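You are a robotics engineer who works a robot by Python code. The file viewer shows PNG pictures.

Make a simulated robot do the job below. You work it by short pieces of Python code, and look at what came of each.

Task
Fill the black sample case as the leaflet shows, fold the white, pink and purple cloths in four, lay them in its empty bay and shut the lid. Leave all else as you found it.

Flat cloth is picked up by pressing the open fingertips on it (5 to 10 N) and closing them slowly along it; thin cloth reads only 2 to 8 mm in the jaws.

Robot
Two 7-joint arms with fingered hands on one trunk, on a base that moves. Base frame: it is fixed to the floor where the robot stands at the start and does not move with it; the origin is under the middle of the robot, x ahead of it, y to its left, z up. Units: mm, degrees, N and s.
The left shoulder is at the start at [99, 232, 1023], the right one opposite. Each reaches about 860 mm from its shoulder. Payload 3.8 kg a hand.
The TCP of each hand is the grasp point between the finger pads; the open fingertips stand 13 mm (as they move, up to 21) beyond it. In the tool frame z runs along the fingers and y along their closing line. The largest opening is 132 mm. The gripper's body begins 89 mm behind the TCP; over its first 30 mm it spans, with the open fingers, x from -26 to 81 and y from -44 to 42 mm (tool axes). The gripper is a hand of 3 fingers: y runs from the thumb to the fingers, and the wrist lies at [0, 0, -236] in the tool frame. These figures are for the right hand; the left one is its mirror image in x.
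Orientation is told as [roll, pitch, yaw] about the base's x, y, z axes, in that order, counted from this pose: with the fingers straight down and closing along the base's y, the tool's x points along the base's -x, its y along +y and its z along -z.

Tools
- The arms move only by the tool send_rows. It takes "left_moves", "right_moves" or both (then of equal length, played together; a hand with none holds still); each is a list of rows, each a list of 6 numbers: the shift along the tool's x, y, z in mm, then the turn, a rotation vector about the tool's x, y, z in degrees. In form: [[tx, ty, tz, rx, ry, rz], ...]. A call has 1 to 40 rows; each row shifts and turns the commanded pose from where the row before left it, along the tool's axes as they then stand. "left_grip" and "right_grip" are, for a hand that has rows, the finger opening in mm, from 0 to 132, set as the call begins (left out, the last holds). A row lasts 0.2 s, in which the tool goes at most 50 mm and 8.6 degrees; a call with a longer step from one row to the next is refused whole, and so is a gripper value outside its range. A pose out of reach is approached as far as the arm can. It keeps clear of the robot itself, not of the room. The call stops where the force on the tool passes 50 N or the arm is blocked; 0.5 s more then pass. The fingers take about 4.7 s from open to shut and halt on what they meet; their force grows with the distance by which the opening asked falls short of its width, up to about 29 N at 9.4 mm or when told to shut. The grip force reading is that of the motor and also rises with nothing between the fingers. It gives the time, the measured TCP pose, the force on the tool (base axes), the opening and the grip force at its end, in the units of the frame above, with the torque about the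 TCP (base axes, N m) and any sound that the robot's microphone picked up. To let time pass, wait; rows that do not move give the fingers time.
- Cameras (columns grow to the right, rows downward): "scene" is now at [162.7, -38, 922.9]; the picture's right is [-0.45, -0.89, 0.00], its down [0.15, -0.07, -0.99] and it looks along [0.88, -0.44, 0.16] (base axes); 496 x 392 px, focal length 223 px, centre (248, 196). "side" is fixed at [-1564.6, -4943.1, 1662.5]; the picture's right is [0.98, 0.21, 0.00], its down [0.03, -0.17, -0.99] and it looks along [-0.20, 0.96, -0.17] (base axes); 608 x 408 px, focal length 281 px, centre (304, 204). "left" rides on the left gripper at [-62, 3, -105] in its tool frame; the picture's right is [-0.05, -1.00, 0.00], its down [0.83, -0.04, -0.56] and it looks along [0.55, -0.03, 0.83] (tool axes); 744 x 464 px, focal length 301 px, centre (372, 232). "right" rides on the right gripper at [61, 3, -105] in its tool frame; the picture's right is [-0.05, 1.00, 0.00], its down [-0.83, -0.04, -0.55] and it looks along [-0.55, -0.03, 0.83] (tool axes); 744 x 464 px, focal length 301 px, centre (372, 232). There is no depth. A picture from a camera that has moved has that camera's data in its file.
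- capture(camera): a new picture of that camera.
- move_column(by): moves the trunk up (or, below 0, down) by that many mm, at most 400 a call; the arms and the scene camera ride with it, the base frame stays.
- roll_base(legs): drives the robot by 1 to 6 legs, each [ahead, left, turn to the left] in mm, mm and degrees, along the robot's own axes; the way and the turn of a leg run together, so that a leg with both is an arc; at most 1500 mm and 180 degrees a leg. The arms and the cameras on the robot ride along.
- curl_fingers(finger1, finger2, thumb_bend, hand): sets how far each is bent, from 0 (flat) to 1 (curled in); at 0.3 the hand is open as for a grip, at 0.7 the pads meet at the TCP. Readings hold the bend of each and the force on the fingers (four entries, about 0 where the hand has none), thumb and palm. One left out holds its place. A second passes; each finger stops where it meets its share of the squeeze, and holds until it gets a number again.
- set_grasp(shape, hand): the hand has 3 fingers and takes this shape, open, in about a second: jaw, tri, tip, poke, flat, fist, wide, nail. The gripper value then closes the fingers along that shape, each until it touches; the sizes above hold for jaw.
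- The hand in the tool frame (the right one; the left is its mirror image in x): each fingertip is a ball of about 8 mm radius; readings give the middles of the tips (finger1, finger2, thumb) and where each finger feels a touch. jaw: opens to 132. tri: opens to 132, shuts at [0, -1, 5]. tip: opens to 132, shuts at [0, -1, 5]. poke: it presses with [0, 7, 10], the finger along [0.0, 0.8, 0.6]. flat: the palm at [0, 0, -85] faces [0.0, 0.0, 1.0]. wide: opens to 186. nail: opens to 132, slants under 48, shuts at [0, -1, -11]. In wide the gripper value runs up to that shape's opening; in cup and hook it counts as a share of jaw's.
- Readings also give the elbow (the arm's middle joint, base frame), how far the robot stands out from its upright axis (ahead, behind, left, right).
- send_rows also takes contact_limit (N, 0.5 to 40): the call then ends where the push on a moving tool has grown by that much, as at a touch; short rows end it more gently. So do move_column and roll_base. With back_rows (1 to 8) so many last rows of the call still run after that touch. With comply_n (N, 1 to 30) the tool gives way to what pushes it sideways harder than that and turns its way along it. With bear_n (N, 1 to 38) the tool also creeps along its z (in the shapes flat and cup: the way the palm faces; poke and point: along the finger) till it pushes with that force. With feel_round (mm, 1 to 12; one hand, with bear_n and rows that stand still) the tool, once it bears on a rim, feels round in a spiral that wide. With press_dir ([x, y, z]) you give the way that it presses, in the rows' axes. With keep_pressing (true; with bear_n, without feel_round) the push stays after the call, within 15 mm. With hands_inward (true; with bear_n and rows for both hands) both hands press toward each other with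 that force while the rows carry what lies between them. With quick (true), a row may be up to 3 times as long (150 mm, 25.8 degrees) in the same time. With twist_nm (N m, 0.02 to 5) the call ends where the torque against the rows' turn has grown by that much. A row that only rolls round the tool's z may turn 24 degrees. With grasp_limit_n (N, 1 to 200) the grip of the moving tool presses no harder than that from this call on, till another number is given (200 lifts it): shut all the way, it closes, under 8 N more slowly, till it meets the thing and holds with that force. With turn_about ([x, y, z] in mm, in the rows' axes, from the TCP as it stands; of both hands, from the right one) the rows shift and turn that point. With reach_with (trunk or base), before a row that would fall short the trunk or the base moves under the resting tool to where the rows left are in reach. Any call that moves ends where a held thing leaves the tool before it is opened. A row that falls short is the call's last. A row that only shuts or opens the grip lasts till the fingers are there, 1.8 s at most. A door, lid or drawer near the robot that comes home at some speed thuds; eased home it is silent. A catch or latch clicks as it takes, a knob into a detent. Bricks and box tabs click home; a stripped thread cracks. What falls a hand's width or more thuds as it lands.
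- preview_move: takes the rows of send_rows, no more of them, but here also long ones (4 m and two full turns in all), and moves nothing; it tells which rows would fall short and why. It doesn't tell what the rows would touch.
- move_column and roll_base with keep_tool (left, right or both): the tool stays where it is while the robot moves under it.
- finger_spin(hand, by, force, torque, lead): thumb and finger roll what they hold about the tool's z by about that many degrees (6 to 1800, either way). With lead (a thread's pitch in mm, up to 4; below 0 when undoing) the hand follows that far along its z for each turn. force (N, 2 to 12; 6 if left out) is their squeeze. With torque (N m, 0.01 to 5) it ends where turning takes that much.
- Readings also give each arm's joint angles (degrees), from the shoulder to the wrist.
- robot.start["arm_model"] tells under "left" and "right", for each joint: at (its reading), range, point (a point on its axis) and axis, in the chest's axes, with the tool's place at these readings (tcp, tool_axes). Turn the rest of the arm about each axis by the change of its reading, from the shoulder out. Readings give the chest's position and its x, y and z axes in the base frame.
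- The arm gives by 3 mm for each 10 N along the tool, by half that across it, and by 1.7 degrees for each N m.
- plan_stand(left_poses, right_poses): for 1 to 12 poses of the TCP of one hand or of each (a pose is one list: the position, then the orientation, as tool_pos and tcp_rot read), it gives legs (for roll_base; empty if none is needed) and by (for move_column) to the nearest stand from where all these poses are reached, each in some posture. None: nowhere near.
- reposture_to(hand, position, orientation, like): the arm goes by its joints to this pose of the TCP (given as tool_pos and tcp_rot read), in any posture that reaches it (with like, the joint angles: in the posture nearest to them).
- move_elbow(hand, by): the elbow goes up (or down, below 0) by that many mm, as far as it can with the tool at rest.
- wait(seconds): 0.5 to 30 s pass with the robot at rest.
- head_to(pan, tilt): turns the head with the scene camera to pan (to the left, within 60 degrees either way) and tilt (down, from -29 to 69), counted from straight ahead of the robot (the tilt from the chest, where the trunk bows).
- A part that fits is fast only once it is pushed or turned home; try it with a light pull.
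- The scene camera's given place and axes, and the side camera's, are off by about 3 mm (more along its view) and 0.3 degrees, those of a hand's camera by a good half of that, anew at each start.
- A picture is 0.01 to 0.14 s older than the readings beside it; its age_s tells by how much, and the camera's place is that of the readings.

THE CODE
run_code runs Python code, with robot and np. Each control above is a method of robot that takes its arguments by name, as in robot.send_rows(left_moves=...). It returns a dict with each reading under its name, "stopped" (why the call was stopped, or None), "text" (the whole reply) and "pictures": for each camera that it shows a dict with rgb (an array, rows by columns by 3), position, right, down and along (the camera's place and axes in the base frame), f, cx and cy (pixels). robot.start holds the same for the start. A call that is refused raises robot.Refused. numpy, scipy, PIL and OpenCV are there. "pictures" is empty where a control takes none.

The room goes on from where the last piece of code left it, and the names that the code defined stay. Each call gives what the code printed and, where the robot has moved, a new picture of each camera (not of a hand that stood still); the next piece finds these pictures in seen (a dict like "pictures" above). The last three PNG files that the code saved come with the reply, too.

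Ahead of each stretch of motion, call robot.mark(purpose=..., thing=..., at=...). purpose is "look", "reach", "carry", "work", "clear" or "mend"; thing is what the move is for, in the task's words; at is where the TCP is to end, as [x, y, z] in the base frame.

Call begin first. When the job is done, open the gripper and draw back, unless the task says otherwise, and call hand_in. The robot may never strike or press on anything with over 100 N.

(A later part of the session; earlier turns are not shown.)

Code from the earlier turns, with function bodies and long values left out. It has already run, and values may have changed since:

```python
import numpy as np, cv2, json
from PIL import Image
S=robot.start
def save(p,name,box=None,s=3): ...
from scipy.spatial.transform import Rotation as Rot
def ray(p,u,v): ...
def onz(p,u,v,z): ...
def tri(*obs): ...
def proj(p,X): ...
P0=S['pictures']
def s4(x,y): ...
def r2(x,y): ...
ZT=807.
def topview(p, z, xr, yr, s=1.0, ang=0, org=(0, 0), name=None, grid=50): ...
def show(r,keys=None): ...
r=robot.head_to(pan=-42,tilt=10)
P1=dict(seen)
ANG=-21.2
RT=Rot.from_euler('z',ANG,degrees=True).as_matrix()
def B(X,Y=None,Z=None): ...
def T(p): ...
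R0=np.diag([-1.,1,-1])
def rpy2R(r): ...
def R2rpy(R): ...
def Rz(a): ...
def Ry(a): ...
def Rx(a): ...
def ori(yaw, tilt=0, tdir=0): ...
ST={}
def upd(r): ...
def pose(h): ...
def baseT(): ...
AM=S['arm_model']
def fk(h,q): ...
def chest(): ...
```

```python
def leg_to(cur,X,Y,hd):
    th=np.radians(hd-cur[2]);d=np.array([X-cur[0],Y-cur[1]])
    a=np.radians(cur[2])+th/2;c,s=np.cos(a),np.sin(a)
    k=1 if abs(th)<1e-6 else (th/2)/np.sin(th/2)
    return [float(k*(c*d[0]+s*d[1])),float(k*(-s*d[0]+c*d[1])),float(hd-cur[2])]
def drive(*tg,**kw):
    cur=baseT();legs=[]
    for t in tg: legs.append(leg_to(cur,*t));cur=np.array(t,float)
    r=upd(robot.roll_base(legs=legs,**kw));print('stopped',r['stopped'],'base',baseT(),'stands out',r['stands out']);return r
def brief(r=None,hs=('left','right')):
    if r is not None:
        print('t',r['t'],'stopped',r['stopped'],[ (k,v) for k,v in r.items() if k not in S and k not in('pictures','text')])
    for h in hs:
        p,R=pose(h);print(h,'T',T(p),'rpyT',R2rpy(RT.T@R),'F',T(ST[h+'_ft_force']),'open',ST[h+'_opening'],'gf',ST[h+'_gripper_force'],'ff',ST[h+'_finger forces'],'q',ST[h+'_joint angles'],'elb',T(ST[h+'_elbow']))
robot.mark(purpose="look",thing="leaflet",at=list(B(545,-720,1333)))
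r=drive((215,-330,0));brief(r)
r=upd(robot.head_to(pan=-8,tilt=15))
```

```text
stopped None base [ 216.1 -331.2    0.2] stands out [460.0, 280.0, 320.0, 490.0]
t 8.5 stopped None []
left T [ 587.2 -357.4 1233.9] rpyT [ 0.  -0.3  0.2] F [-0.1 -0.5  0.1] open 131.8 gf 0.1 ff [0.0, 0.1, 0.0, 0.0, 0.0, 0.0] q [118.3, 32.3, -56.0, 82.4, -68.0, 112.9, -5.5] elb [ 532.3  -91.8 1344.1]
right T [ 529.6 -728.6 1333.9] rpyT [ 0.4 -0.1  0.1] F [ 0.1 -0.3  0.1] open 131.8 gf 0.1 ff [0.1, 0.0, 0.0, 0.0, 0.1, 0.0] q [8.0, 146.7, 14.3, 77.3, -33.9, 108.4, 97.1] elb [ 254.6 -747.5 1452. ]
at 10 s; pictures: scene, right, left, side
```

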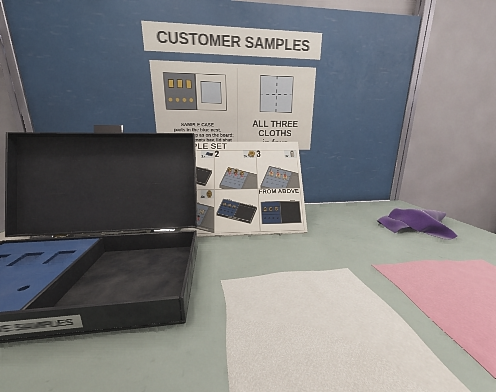

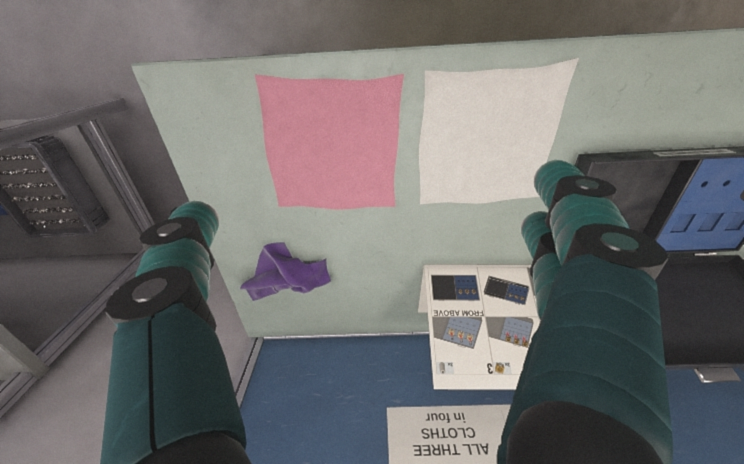

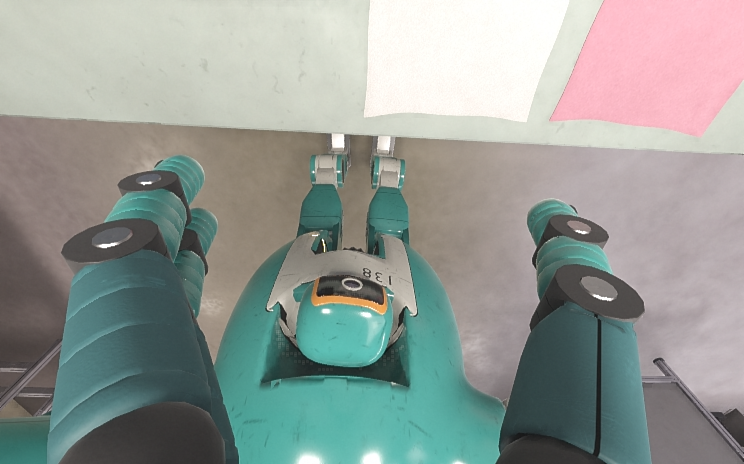

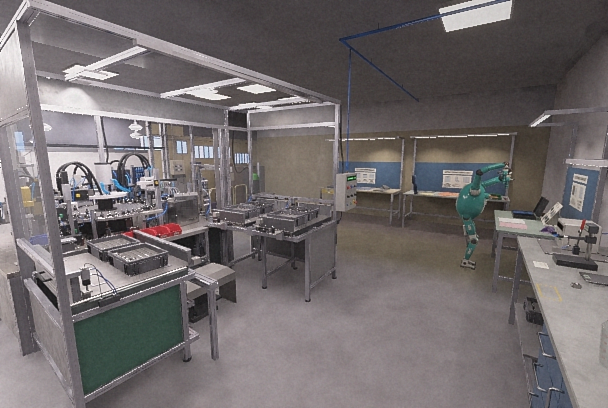

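```python
P2=dict(seen)
sc=seen['scene'];rc=seen['right']
for n,a,b in [('leaf BR',(306,233),(424,265)),('leaf TR',(299,142),(433,389))]:
    X,e=tri((sc,*a),(rc,*b));print(n,T(X),e)
X,e=tri((sc,196,133),(P1['right'],744-250-686/3,464-222/3),(P1['scene'],70+688/4,60+389/4));print('lid TR',T(X),e)
X,e=tri((sc,6,132),(P1['right'],744-250-130/3,464-130/3),(P1['scene'],70+190/4,60+387/4));print('lid TL',T(X),e)
def topT(p,z,xr,yr,s=1.0,name=None,grid=50): return topview(p,z,xr,yr,s,ANG,name=name,grid=grid)
_=topT(rc,ZT,(450,1300),(-1200,0),1.1,'a.png',100)
save(sc,'b.png',(130,20,340,240),5)
from scipy.spatial.transform import Slerp
from scipy.interpolate import PchipInterpolator
def mkrows(p0,Rs,poses):
    rows=[];p,R=p0,Rs
    for q,Q in poses:
        rows.append([float(x) for x in np.r_[R.T@(q-p),np.degrees(Rot.from_matrix(R.T@Q).as_rotvec())]]);p,R=q,Q
    return rows
def densify(p0,Rs,wps,blend=40):
    # wps: (pos in table frame, R or None[, blend]); corners are rounded
    P=[p0];Rr=[Rs];bl=[0]
    for w in wps:
        P.append(B(w[0]));Rr.append(w[1] if len(w)>1 and w[1] is not None else Rr[-1]);bl.append(w[2] if len(w)>2 else blend)
    L=[max(np.linalg.norm(P[i+1]-P[i]),np.degrees(Rot.from_matrix(Rr[i].T@Rr[i+1]).magnitude())*50/8.6,1e-3) for i in range(len(P)-1)]
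    s=np.r_[0,np.cumsum(L)];P=np.array(P);sl=Slerp(s,Rot.from_matrix(np.array(Rr)))
    def f(u):
        u=min(max(u,0),s[-1]);p=np.array([np.interp(u,s,P[:,k]) for k in range(3)])
        for i in range(1,len(s)-1):
            b=min(bl[i],L[i-1]/2,L[i]/2)
            if b>0 and abs(u-s[i])<b:
                t=(u-s[i]+b)/(2*b);a=P[i]+(P[i-1]-P[i])*b/L[i-1];c=P[i]+(P[i+1]-P[i])*b/L[i]
                p=(1-t)**2*a+2*t*(1-t)*P[i]+t*t*c
        return p,sl(u).as_matrix()
    return f,s[-1]
def profile(L,step,end=None,n=None):
    end=end or step*0.45
    if n is None:
        n=1
        while True:
            w=np.array([min(step,step*0.5*(i+1),end*(n-i)) for i in range(n)])
            if w.sum()>=L:break
            n+=1
    w=np.array([min(step,step*0.5*(i+1),end*(n-i)) for i in range(n)])
    return np.cumsum(w)/w.sum()
def plan(left=None,right=None,step=44,end=None,blend=40,start=None):
    D={}
    for h,w in(('left',left),('right',right)):
        if w is not None:
            p0,Rs=(start or {}).get(h) or pose(h);D[h]=(p0,Rs)+densify(p0,Rs,w,blend)
    u=profile(max(d[3] for d in D.values()),step,end)
    return {h+'_moves':mkrows(d[0],d[1],[d[2](x*d[3]) for x in u]) for h,d in D.items()}
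def prev(**kw):
    m=plan(**kw);r=robot.preview_move(**m);print(len(list(m.values())[0]),'rows:',r['text']);return r
def go(left=None,right=None,step=44,end=None,blend=40,hold=0,quiet=False,**kw):
    m=plan(left,right,step,end,blend)
    for k in m: m[k]+=[[0.]*6]*hold
    n=len(list(m.values())[0])
    for i in range(0,n,40):
        r=upd(robot.send_rows(**{k:v[i:i+40] for k,v in m.items()},**kw))
        if r['stopped']:break
    if not quiet: brief(r,[k[:-6] for k in m])
    return r
def campose(h,pT,R):
    sg=1 if h=='right' else -1
    return T(B(pT)+R@np.array([61*sg,3,-105])),T(R@np.array([-0.55*sg,-0.03,0.83]))
for pT,R in [((930,-510,1050),ori(30,25,30)),((960,-500,1060),ori(30,25,30))]:
    print(campose('right',pT,R));prev(right=[(pT,R)])
```

```text
leaf BR [1004.  -607.6  809.1] [1.9, 1.9]
leaf TR [1144.1 -621.6 1072.5] [2.8, 2.8]
lid TR [1045.6 -292.3 1096.8] [6.5, 7.9, 1.7]
lid TL [1044.   144.7 1099. ] [0.9, 1.8, 1.1]
(array([ 842.2, -557.2, 1119.4]), array([ 0.8,  0.4, -0.5]))
14 rows: right hand would fall short: row 7, 8, 9, 10, 11, 12, 13, 14 (row 7: joint 2 at its end (1 is at the shoulder); short by 4.0 mm and 0.0 degrees; another posture of the arm reaches the last pose; with reach_with the robot looks for a place from which the rows are in reach)
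right fingertips at the last pose, as now bent (base frame): [[663.0, -739.0, 1040.0], [684.0, -736.0, 1051.0], [696.0, -885.0, 1046.0]]
(array([ 872.2, -547.2, 1129.4]), array([ 0.8,  0.4, -0.5]))
14 rows: right hand would fall short: row 7, 8, 9, 10, 11, 12, 13, 14 (row 7: joint 2 at its end (1 is at the shoulder); short by 34.0 mm and 2.0 degrees; the last pose is in reach with the trunk moved by -50.0 mm; with reach_with the robot looks for a place from which the rows are in reach)
right fingertips at the last pose, as now bent (base frame): [[694.0, -741.0, 1050.0], [716.0, -738.0, 1061.0], [728.0, -887.0, 1056.0]]
at 10 s; pictures: scene, side, a.png, b.png
```

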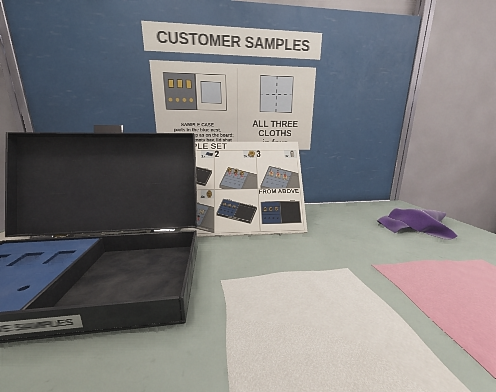

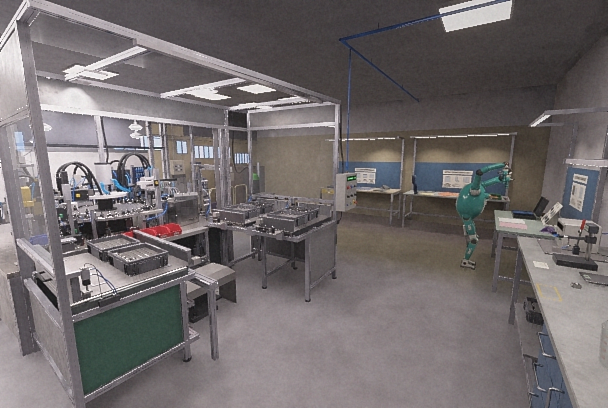

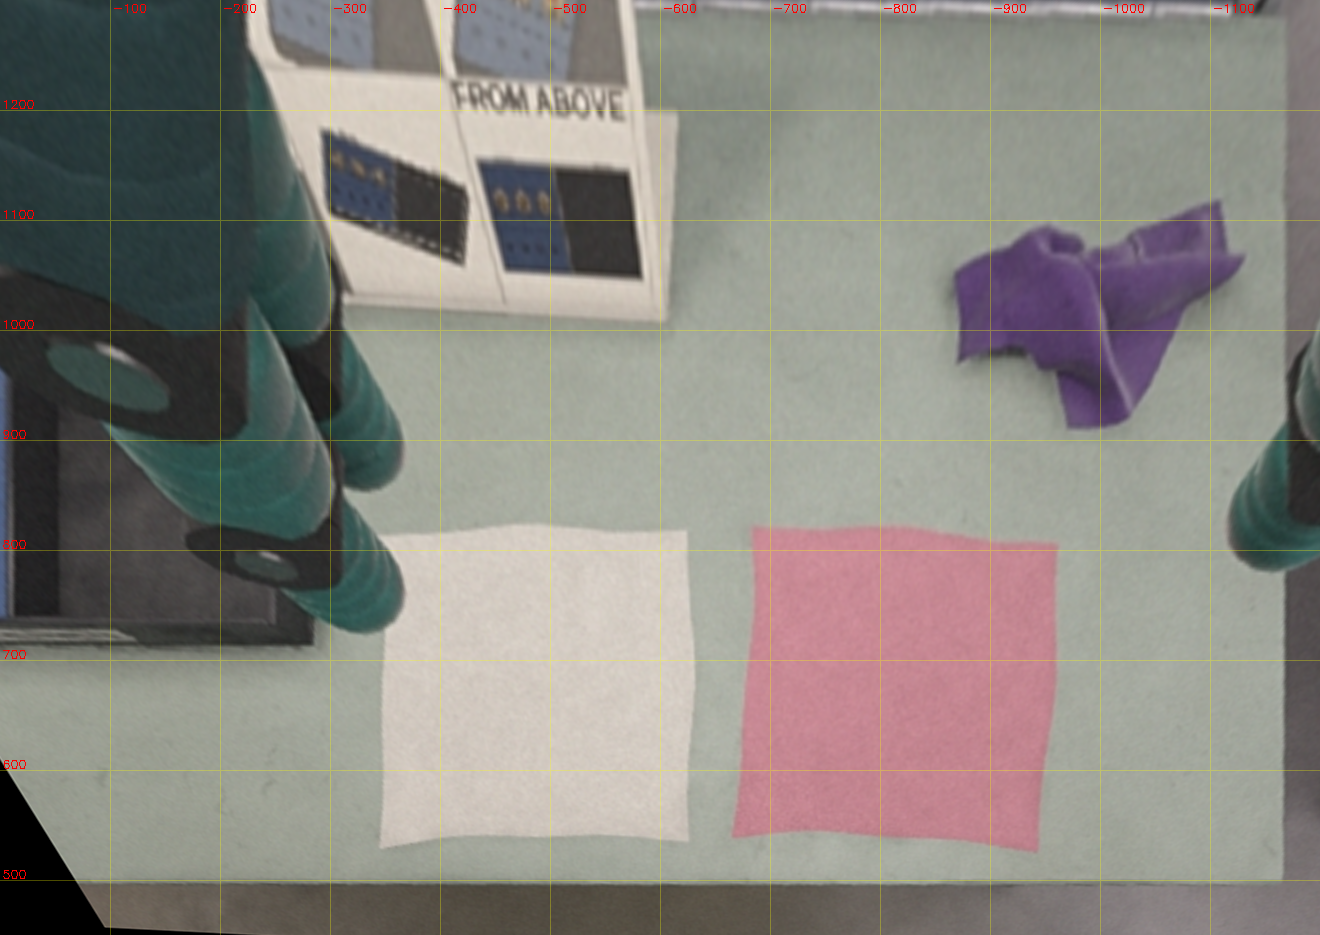

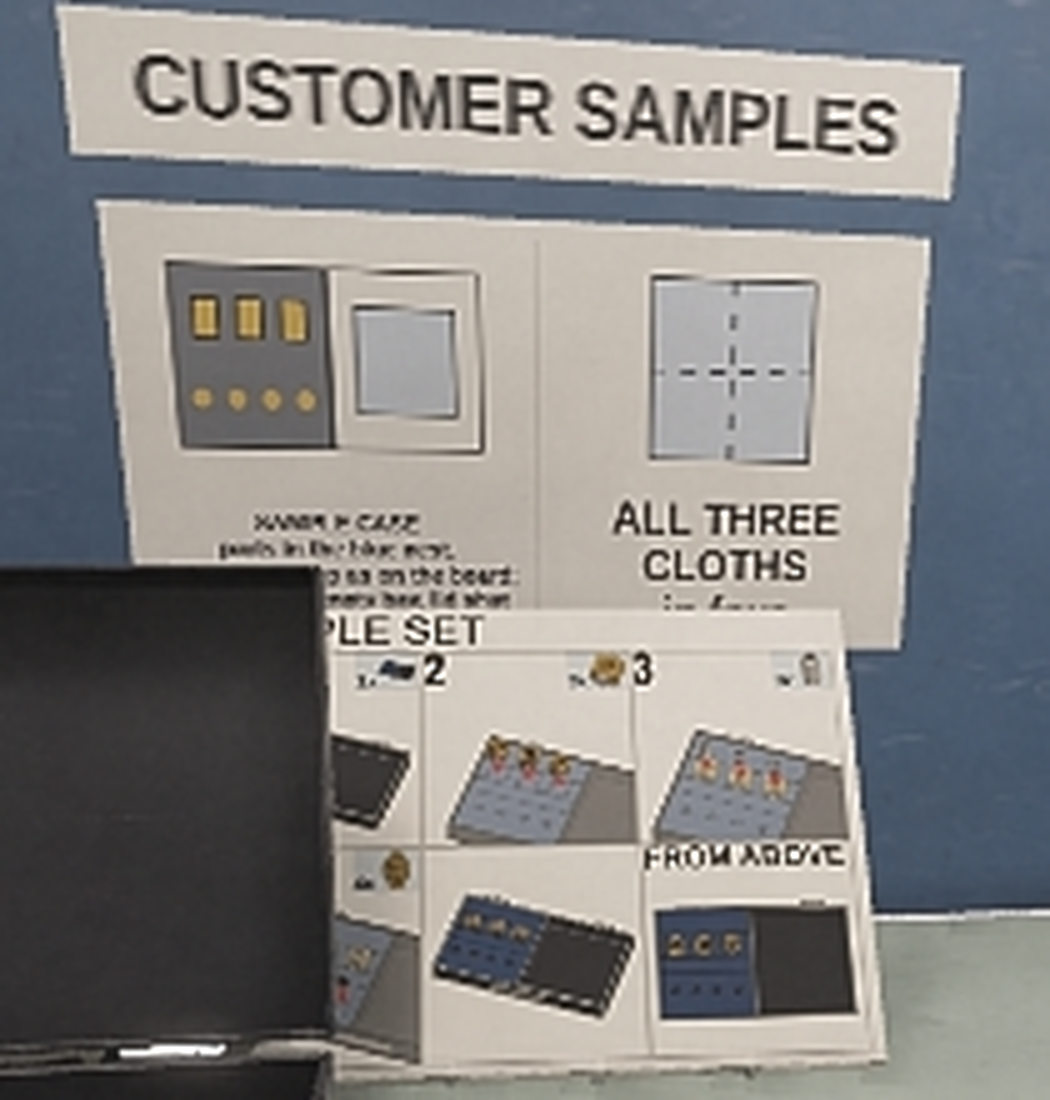

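```python
from scipy.optimize import least_squares
def ik(h,pT,R,q0=None,ch=None,w=0.02,n=1,seed=0):
    c,C=ch or chest();pc=C.T@(B(pT)-c);Rc=C.T@R
    rg=np.array(AM[h]['range']);mid=rg.mean(1);half=(rg[:,1]-rg[:,0])/2
    rs=np.random.RandomState(seed);out=[]
    for i in range(n):
        s=np.clip(np.array(q0,float),rg[:,0]+.5,rg[:,1]-.5) if (q0 is not None and i==0) else mid+half*rs.uniform(-.7,.7,7)
        def f(q):
            p,Q,_=fk(h,q);return np.r_[p-pc,np.degrees(Rot.from_matrix(Q.T@Rc).as_rotvec())*3,w*100*((q-mid)/half)**3]
        o=least_squares(f,s,bounds=(rg[:,0],rg[:,1]),max_nfev=60)
        e=np.linalg.norm(o.fun[:6]);_,_,pts=fk(h,o.x)
        out.append((round(e,1),o.x,T(c+C@pts[3]),float(np.min(half-abs(o.x-mid)))))
    return out
def iks(h,pT,R,n=8,**kw):
    o=sorted(ik(h,pT,R,ST[h+'_joint angles'],n=n,**kw),key=lambda a:(a[0]>1,-a[3]));last=[]
    for e,q,el,m in o:
        if any(np.abs(q-l).max()<5 for l in last):continue
        last.append(q);print(' err',e,'q',q,'elb',el,'margin',round(m))
    return o
def camR(h,look,up=(0,0,1)):
    # tool orientation whose camera looks along look (table frame); picture's down = up
    sg=1 if h=='right' else -1
    a=np.array([-0.55*sg,-0.03,0.83]);a/=np.linalg.norm(a);d=np.array([-0.83*sg,-0.04,-0.555]);d-=a*(a@d);d/=np.linalg.norm(d)
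    A=np.array(look,float);A/=np.linalg.norm(A);D=np.array(up,float);D=D-A*(A@D);D/=np.linalg.norm(D)
    return RT@np.c_[A,D,np.cross(A,D)]@np.c_[a,d,np.cross(a,d)].T
def tcp_for_cam(h,cT,R): return np.array(cT,float)-T(R@np.array([61 if h=='right' else -62,3,-105]))
cT=np.array([850,-505,1075]);R=camR('right',np.array([1080,-385,945])-cT);pT=tcp_for_cam('right',cT,R);print(pT,R2rpy(RT.T@R))
o=iks('right',pT,R)
for t in ([12,74,13],[-12,74,13],[0,-75,13]):print(T(B(pT)+R@np.array(t)))
```

```text
[ 943.1 -456.  1014.3] [ -1.5 -29.8  30.9]
 err 0.0 q [ 96.9  33.5 -78.4  40.4 -82.8  59.9  85.8] elb [ 559.9 -617.6 1217.7] margin 38
 err 0.0 q [ 91.3  31.2 -59.6  40.2  80.2 -66.6 -94.4] elb [ 560.6 -615.8 1191.8] margin 38
 err 0.0 q [ 84.9  24.6 -31.6  39.8  55.  -75.9 -98.5] elb [ 560.2 -598.3 1157. ] margin 38
 err 0.0 q [105.4  -4.3 105.2  40.4 113.3  71.3  41. ] elb [ 544.8 -460.1 1206.7] margin 19
 err 157.9 q [-66.  147.   66.1  92.6 -83.4  17.6 110.5] elb [ 429.4 -769.6 1310.5] margin 0
 err 59.8 q [122.5  -5.1 147.   71.6 -64.8 -50.8 172. ] elb [ 520.  -423.3 1275.6] margin 0
[ 902.7 -394.3  995.4]
[ 920.6 -383.7 1007.3]
[ 986.4 -517.8 1004.7]
at 10 s; pictures: none, as the robot has not moved
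```

```python
def jpath(h,q1,n=8):
    q0=np.array(ST[h+'_joint angles']);c,C=chest()
    for t in np.linspace(0,1,n):
        p,R,pts=fk(h,q0+(q1-q0)*t);print('  tcp',T(c+C@p),'wrist',T(c+C@pts[5]),'elb',T(c+C@pts[3]))
cT1=np.array([770,-520,1110]);R1=camR('right',np.array([1080,-410,950])-cT1);pT1=tcp_for_cam('right',cT1,R1);print(pT1)
e,q,el,m=ik('right',pT1,R1,[96.9,33.5,-78.4,40.4,-82.8,59.9,85.8])[0];print(e,q,el);jpath('right',q)
def repost(h,pT,R,q):
    r=upd(robot.reposture_to(hand=h,position=[float(x) for x in B(pT)],orientation=[float(x) for x in R2rpy(R)],like=[float(x) for x in q]));brief(r,[h]);return r
robot.mark(purpose="look",thing="leaflet",at=list(B(pT1)))
r=repost('right',pT1,R1,q)
p=robot.capture(camera='right')['pictures']['right'];L1=p
Image.fromarray(p['rgb']).rotate(180).crop((190,60,560,400)).resize((1480,1360),Image.LANCZOS).save('a.png')
```

```text
[ 869.7 -484.2 1050.5]
0.0 [ 98.8  52.8 -80.6  77.2 -92.8  61.1 116. ] [ 524.7 -713.3 1256.4]
  tcp [ 529.4 -728.6 1334.1] wrist [ 528.7 -730.5 1570.4] elb [ 254.5 -747.4 1452.3]
  tcp [ 539.8 -822.4 1299.8] wrist [ 497.7 -848.4 1530.9] elb [ 230.  -810.7 1403.2]
  tcp [ 572.  -877.3 1231.3] wrist [ 506.3 -923.3 1453.6] elb [ 237.2 -857.1 1341.2]
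  tcp [ 630.8 -879.3 1151.6] wrist [ 555.9 -940.7 1367.1] elb [ 275.9 -880.5 1281.2]
  tcp [ 706.3 -827.2 1084.7] wrist [ 630.3 -896.5 1297.4] elb [ 338.2 -876.8 1237. ]
  tcp [ 780.5 -732.1 1045.4] wrist [ 703.1 -799.1 1258.4] elb [ 410.5 -845.3 1217.7]
  tcp [ 837.7 -611.8 1036.2] wrist [ 749.6 -667.3 1248.3] elb [ 477.4 -788.9 1225.6]
  tcp [ 869.7 -484.2 1050.5] wrist [ 756.9 -525.  1254.1] elb [ 524.7 -713.3 1256.4]
t 14.0 stopped None []
right T [ 869.2 -484.1 1050.5] rpyT [ -1.4 -30.3  22.7] F [-0.  -0.2 -0.1] open 131.8 gf 0.2 ff [0.0, 0.0, 0.1, 0.0, 0.1, 0.1] q [97.9, 52.6, -78.9, 77.2, -93.8, 62.1, 116.1] elb [ 525.5 -713.1 1252. ]
at 14 s; pictures: scene, right, side, a.png
```

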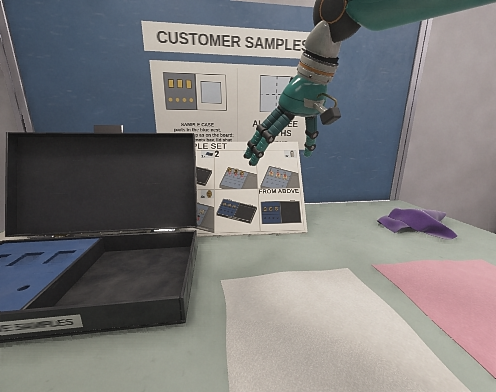

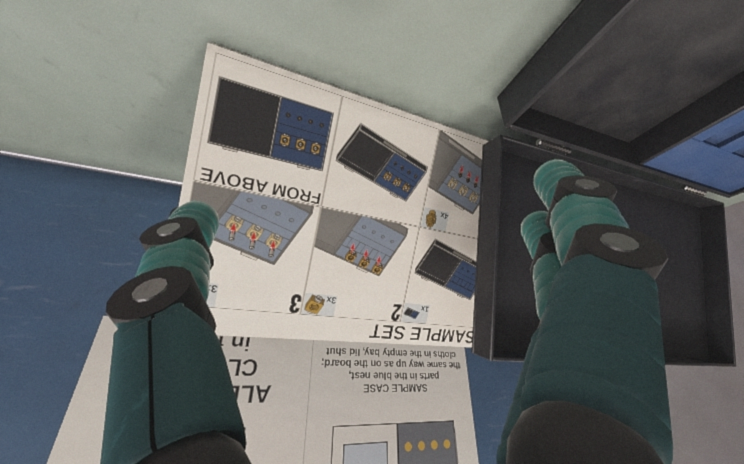

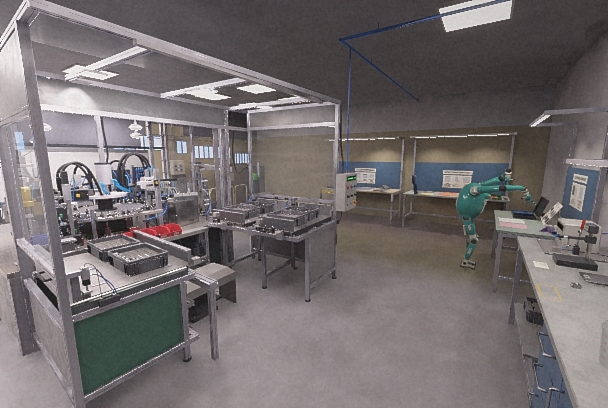

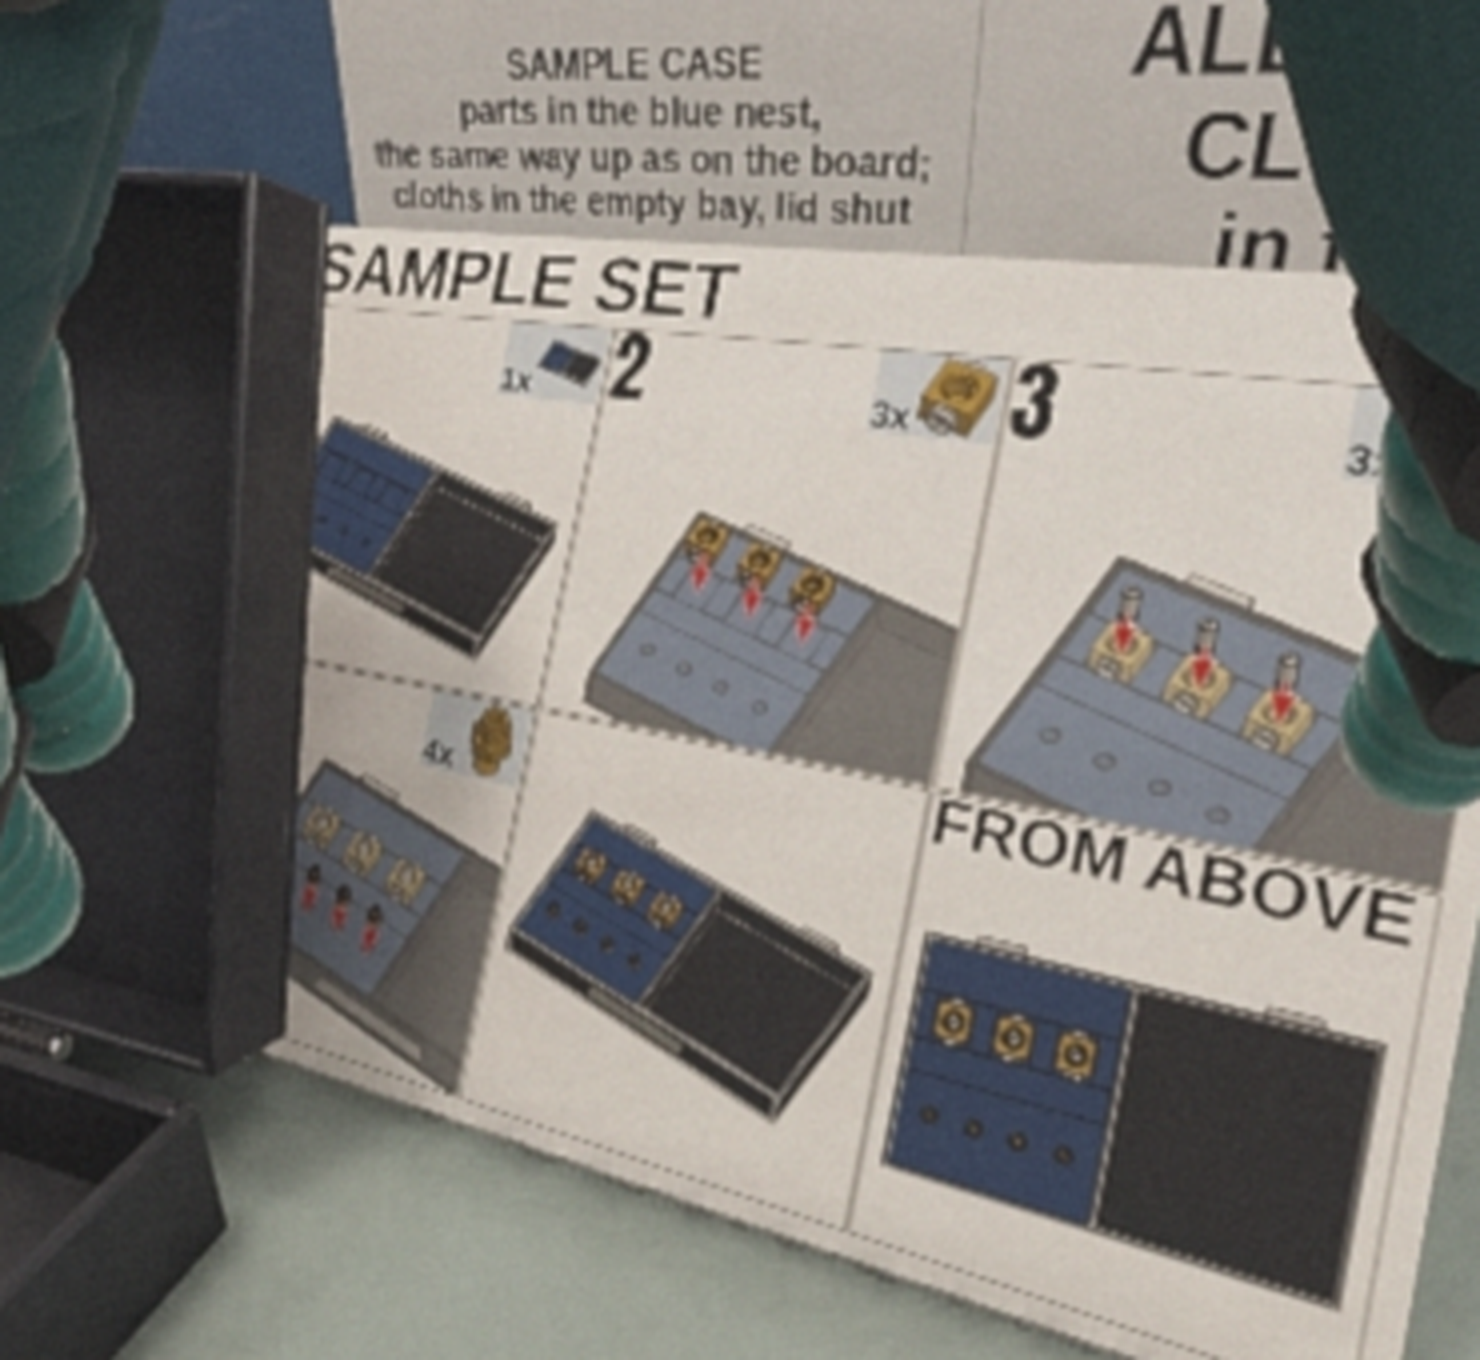

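```python
def fakecam(h,pT,R):
    p0=seen.get(h) or P2[h];tp,tR=pose(h) if False else (None,None)
    sg=1 if h=='right' else -1
    a=np.array([-0.555*sg,-0.027,0.831]);d=np.array([-0.830*sg,-0.043,-0.556]);rr=np.cross(d,a)
    return dict(position=B(pT)+R@np.array([61*sg,3,-105]),along=R@a,down=R@d,right=R@rr,f=300.7,cx=372.,cy=232.)
def leaf(u,v): # u from right edge (0) to left (1), v bottom (0) to top (1)
    return np.array([1004,-608,809])+v*np.array([140,-8,263])+u*np.array([25,420,0])
for cT,tg in [((880,-490,1060),(1095,-450,975)),((895,-490,1050),(1095,-445,970))]:
    cT=np.array(cT);R=camR('right',np.array(tg)-cT);pT=tcp_for_cam('right',cT,R);fc=fakecam('right',pT,R);print(pT)
    for n,uv in dict(s2=(.5,.66),s3=(.2,.66),i3=(.05,.86),i2=(.38,.86),i4=(.7,.43),s4=(.85,.25),top=(.25,.22)).items():print(n,proj(fc,B(leaf(*uv))),end=' ')
    print([T(B(pT)+R@np.array(t)) for t in ([12,74,13],[-12,74,13],[0,-75,13])])
    prev(right=[(pT,R)])
```

```text
[ 988.5 -469.4 1009.4]
s2 [422.7 248.7] s3 [264.8 236.7] i3 [166.6 311.5] i2 [356.3 315.4] i4 [521.8 179. ] s4 [591. 128.] top [308.9  57.7] [array([ 969.7, -398.3,  989.9]), array([ 988.8, -393.6, 1003.7]), array([1012.7, -541.1, 1000.7])]
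5 rows: every row is in reach
right fingertips at the last pose, as now bent (base frame): [[756.0, -721.0, 997.0], [775.0, -724.0, 1011.0], [744.0, -870.0, 1009.0]]
[1002.6 -465.4  999.2]
s2 [418.9 256.1] s3 [247.7 242. ] i3 [135.1 324.4] i2 [347.  327.4] i4 [523.  183.6] s4 [593.9 132.1] top [299.1  46.7] [array([ 981.1, -395.1,  979.8]), array([1000. , -389.6,  993.5]), array([1029.4, -536.1,  990.6])]
5 rows: right hand would fall short: row 5 (row 5: the arm is stretched; short by 14.0 mm and 1.0 degrees; the last pose is in reach with the trunk moved by -50.0 mm; with reach_with the robot looks for a place from which the rows are in reach)
right fingertips at the last pose, as now bent (base frame): [[768.0, -723.0, 987.0], [787.0, -724.0, 1000.0], [762.0, -871.0, 998.0]]
at 14 s; pictures: scene, side
```

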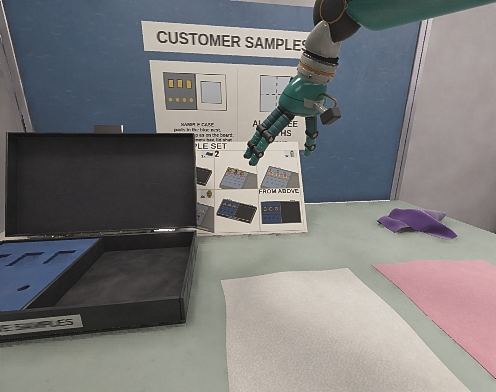

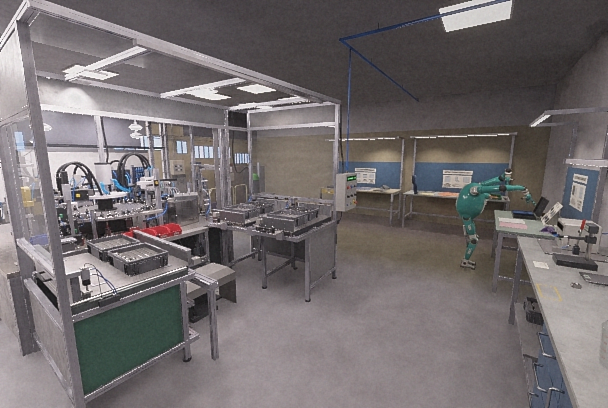

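```python
cT=np.array([872,-495,1045]);R=camR('right',np.array([1105,-470,1000])-cT);pT=tcp_for_cam('right',cT,R);print(pT)
robot.mark(purpose="look",thing="leaflet",at=list(B(pT)))
r=go(right=[(pT,R)])
def avgcap(c,n=4):
    ps=[robot.capture(camera=c)['pictures'][c] for i in range(n)];p=dict(ps[-1])
    p['rgb']=np.mean([q['rgb'].astype(float) for q in ps],0).round().astype(np.uint8);return p
p=avgcap('right');L2=p
im=Image.fromarray(p['rgb']).rotate(180)
im.crop((200,130,600,320)).resize((1600,760),Image.LANCZOS).save('a.png')
im.crop((90,260,600,464)).resize((1530,612),Image.LANCZOS).save('b.png')
```

```text
[ 989.  -482.1 1015.1]
t 15.5 stopped None [("right joints allow a turn about the tool's z of", [50.0, -300.0])]
right T [ 989.6 -482.4 1015.3] rpyT [ -2.7 -45.7  10.2] F [-0.3 -0.2 -0.2] open 131.8 gf 0.0 ff [0.1, 0.0, 0.1, 0.0, 0.0, 0.1] q [93.9, 36.4, -81.0, 50.9, -110.0, 45.4, 126.2] elb [ 556.6 -638.9 1204. ]
at 16 s; pictures: scene, right, side, a.png, b.png
```

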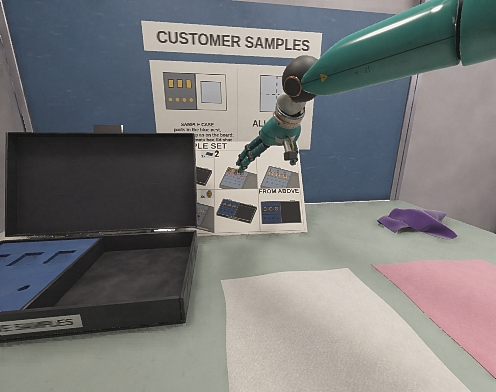

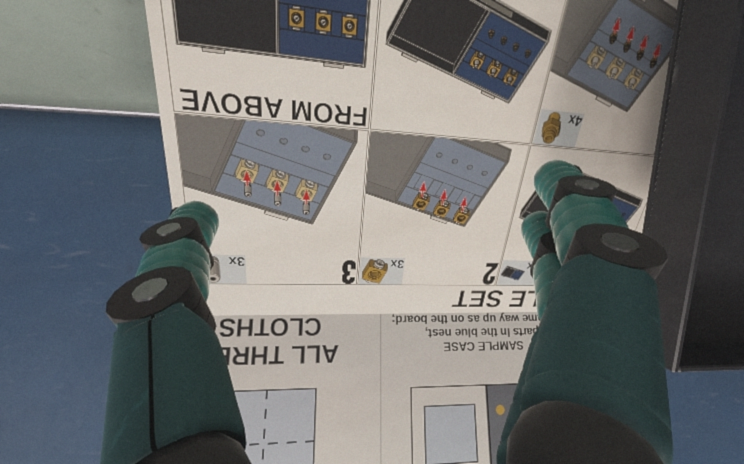

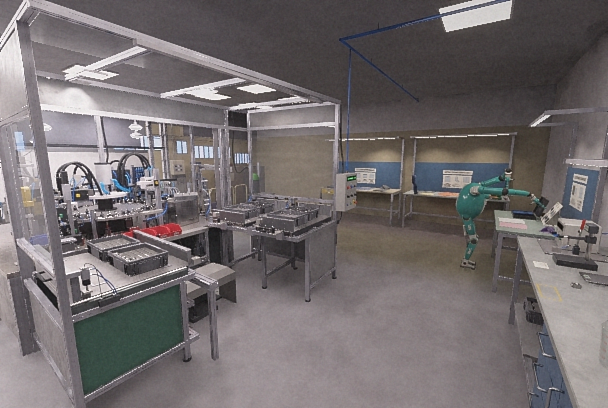

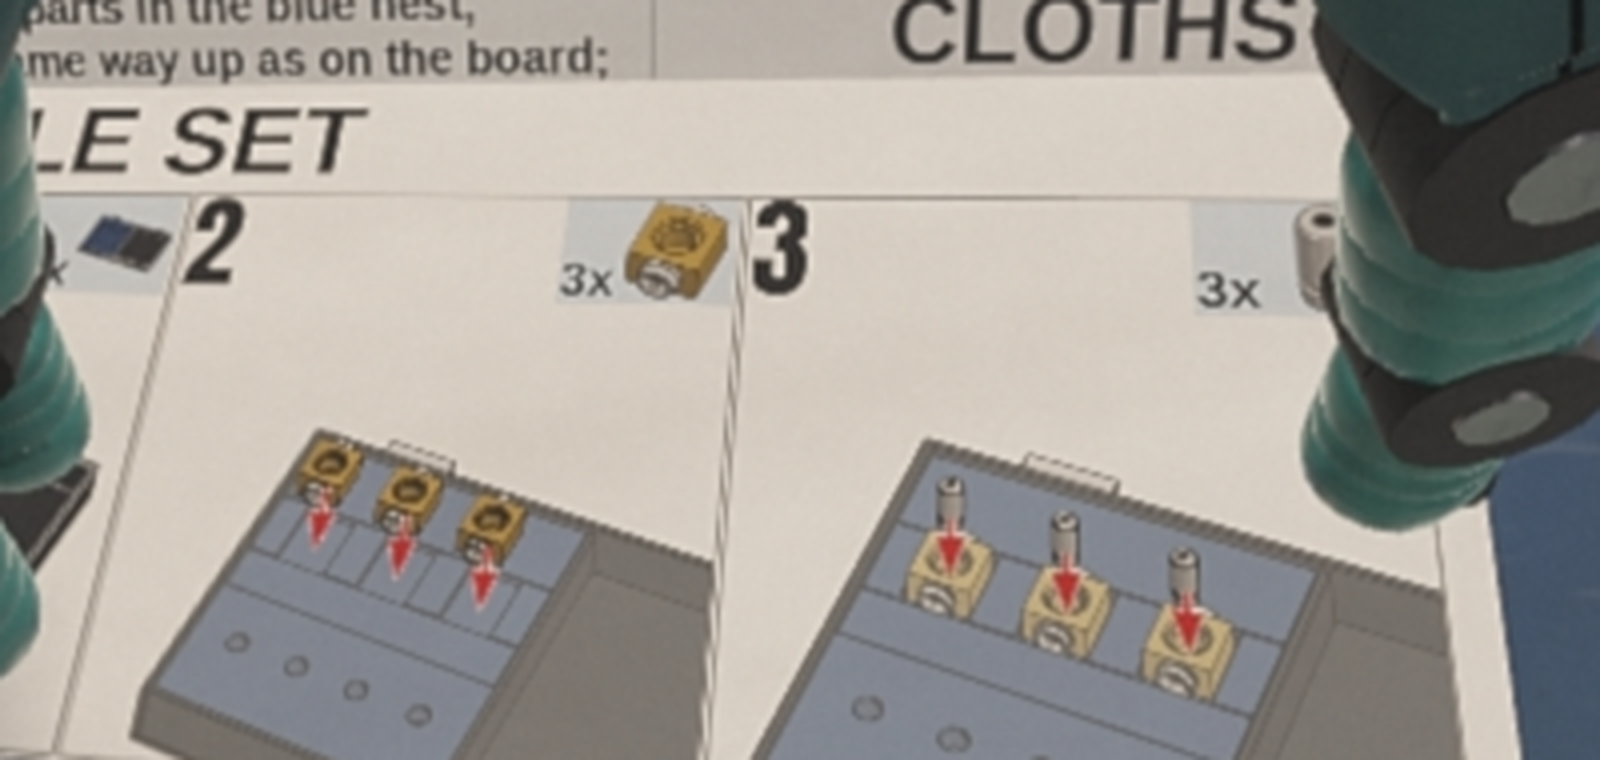

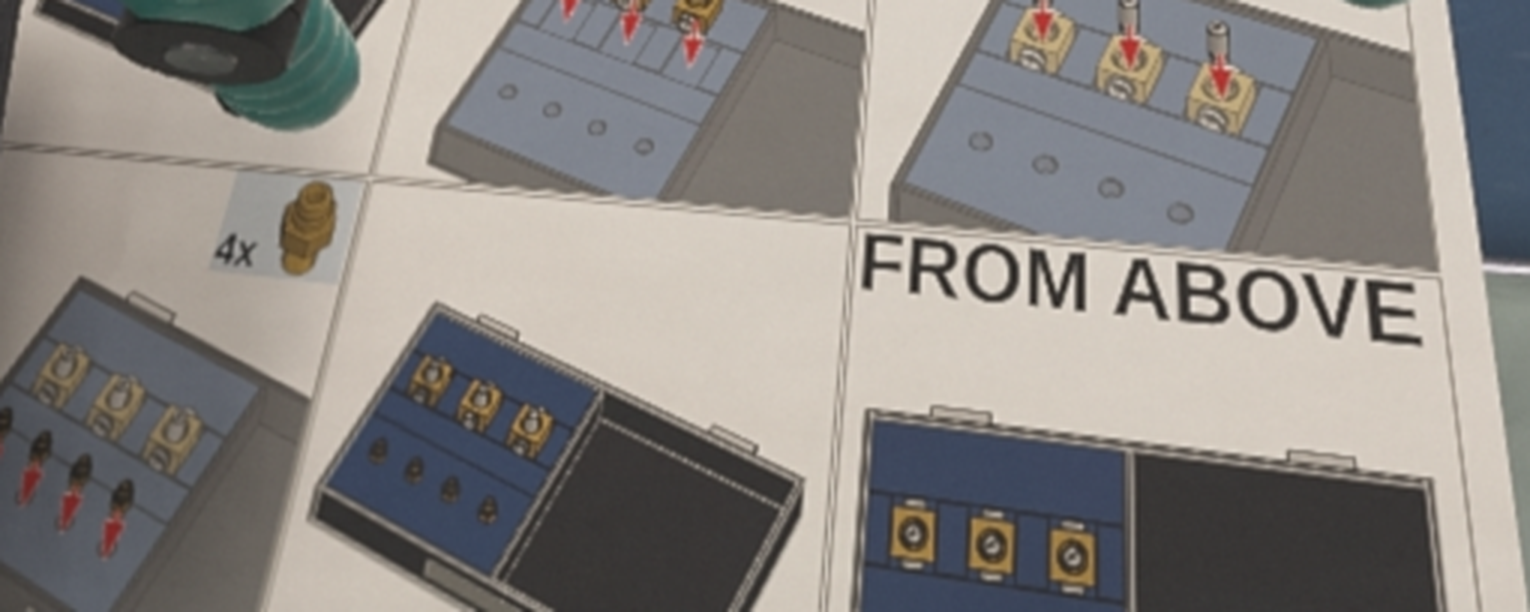

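```python
_=topT(P1['right'],0,(0,2200),(-400,2600),0.4,'a.png',200)
save(P1['right'],'b.png',(400,100,744,464),3)
X,e=tri((P1['scene'],96,215),(P0['scene'],171,250));print('post',T(X),e)
print(T(onz(P1['scene'],92,224,ZT)),T(onz(P1['scene'],104,222,ZT)),T(onz(P1['scene'],87,245,ZT)),T(onz(P1['scene'],95,231,ZT+12)))
```

```text
post [1340.9  298.6  840.2] [0.8, 0.8]
[1315.2  311.8  807. ] [1331.9  269.7  807. ] [1041.5  259.1  807. ] [1158.5  262.5  819. ]
at 16 s; pictures: a.png, b.png
```

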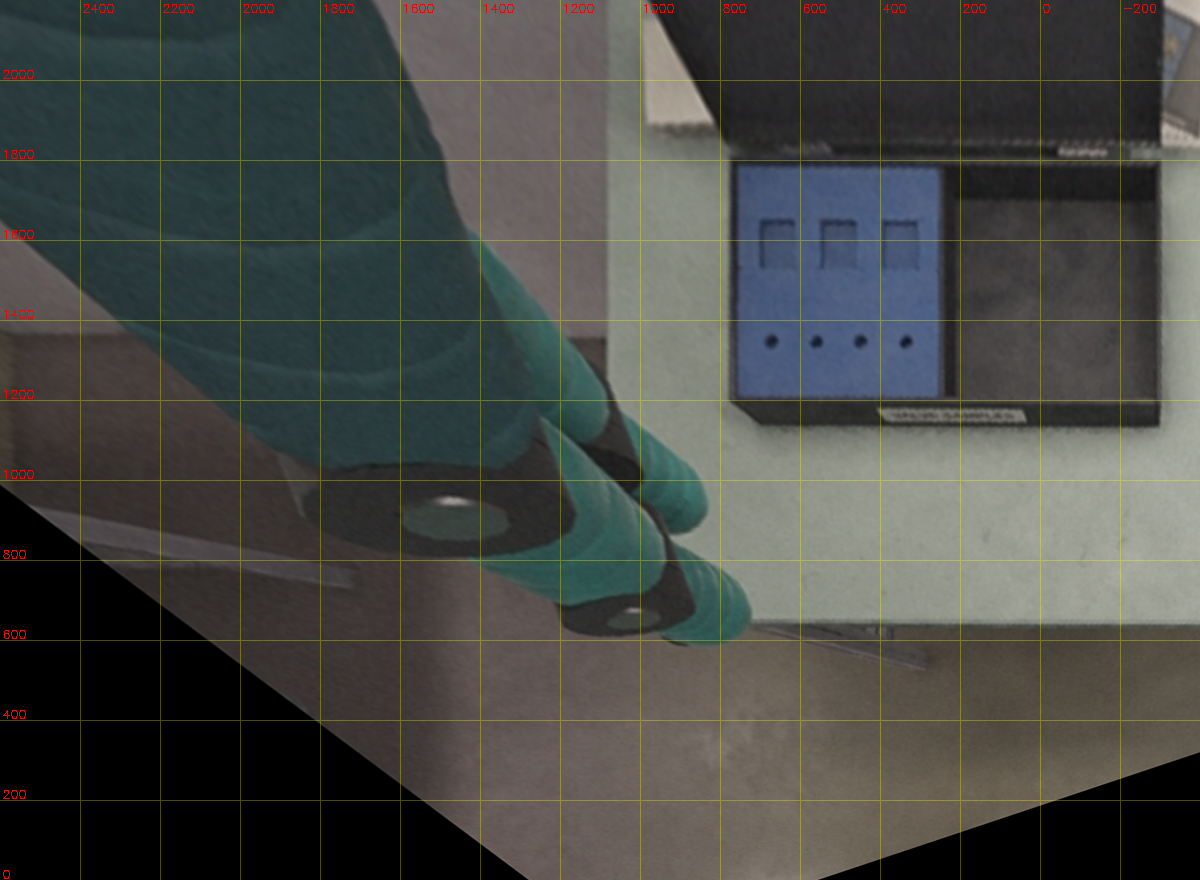

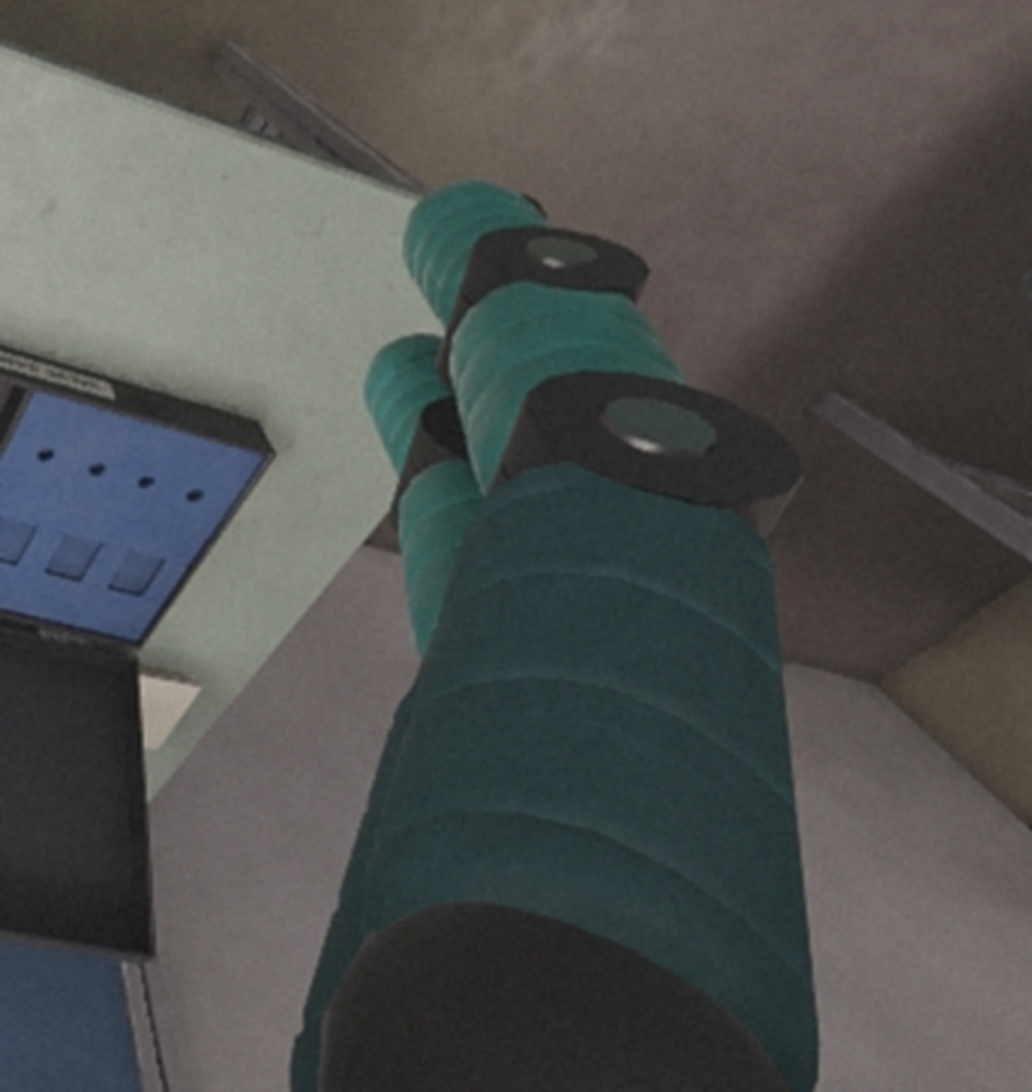

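```python
robot.mark(purpose="reach",thing="valve parts on the board",at=list(B(650,250,1090)))
r=go(right=[((620,-590,1090),ori(30,10,0))])
r=drive((215,450,-15),(560,690,-60),(930,640,-90));brief(r)
r=upd(robot.head_to(pan=5,tilt=30))
```

```text
t 18.2 stopped None [("right joints allow a turn about the tool's z of", [50.0, -290.0])]
right T [ 620.  -589.9 1090.5] rpyT [-5.2 -8.6 30.4] F [ 0.2  0.1 -0.2] open 131.8 gf 0.1 ff [0.0, 0.0, 0.0, 0.1, 0.0, 0.1] q [105.0, 84.3, -77.3, 120.5, -76.8, 85.8, 119.1] elb [ 400.9 -829.1 1307.9]
stopped None base [926.7 627.6 -90.5] stands out [460.0, 280.0, 320.0, 570.0]
t 32.6 stopped None []
left T [ 903.4  255.6 1234.2] rpyT [  0.   -0.3 -90.1] F [0.  0.  0.1] open 131.8 gf 0.0 ff [0.0, 0.0, 0.0, 0.0, 0.0, 0.0] q [118.6, 32.4, -55.9, 82.4, -67.9, 113.0, -5.3] elb [1169.6  308.8 1344.2]
right T [ 671.2  223.5 1090.8] rpyT [ -5.2  -8.5 -59.9] F [ 0.4 -0.1 -0.1] open 131.8 gf 0.1 ff [0.0, 0.1, 0.1, 0.0, 0.0, 0.0] q [105.0, 84.3, -77.3, 120.3, -76.7, 85.9, 119.0] elb [ 432.1  443.1 1308.2]
at 34 s; pictures: scene, right, left, side
```

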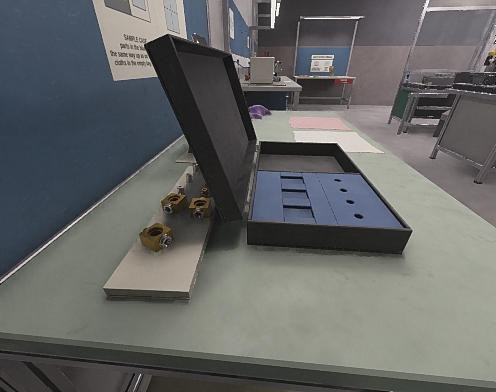

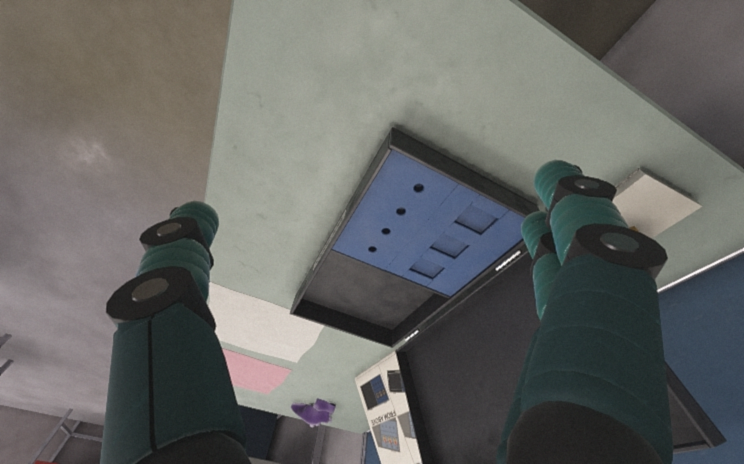

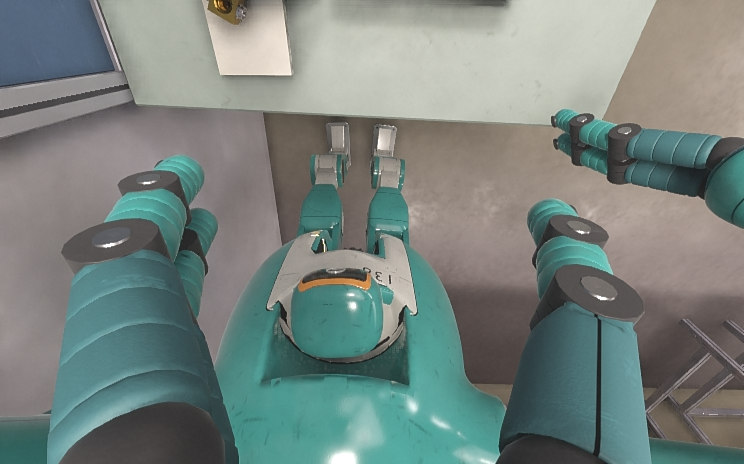

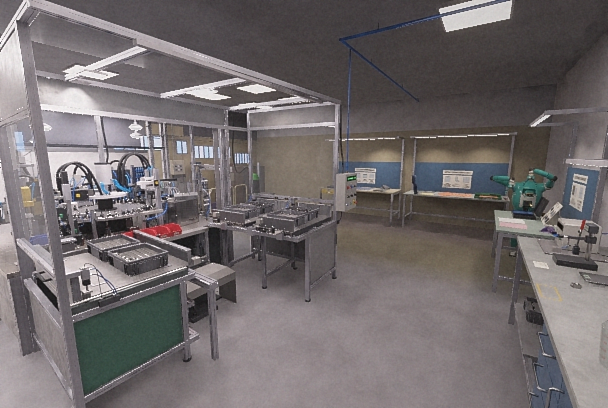

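```python
P3={c:avgcap(c) for c in('scene','right','left')}
sc=P3['scene'];print(T(sc['position']))
save(sc,'a.png',(90,20,300,310),5)
_=topT(P3['right'],857,(680,1020),(-320,200),2.8,'b.png',20)
```

```text
[ 935.4  429.8 1064.8]
at 34 s; pictures: a.png, b.png
```

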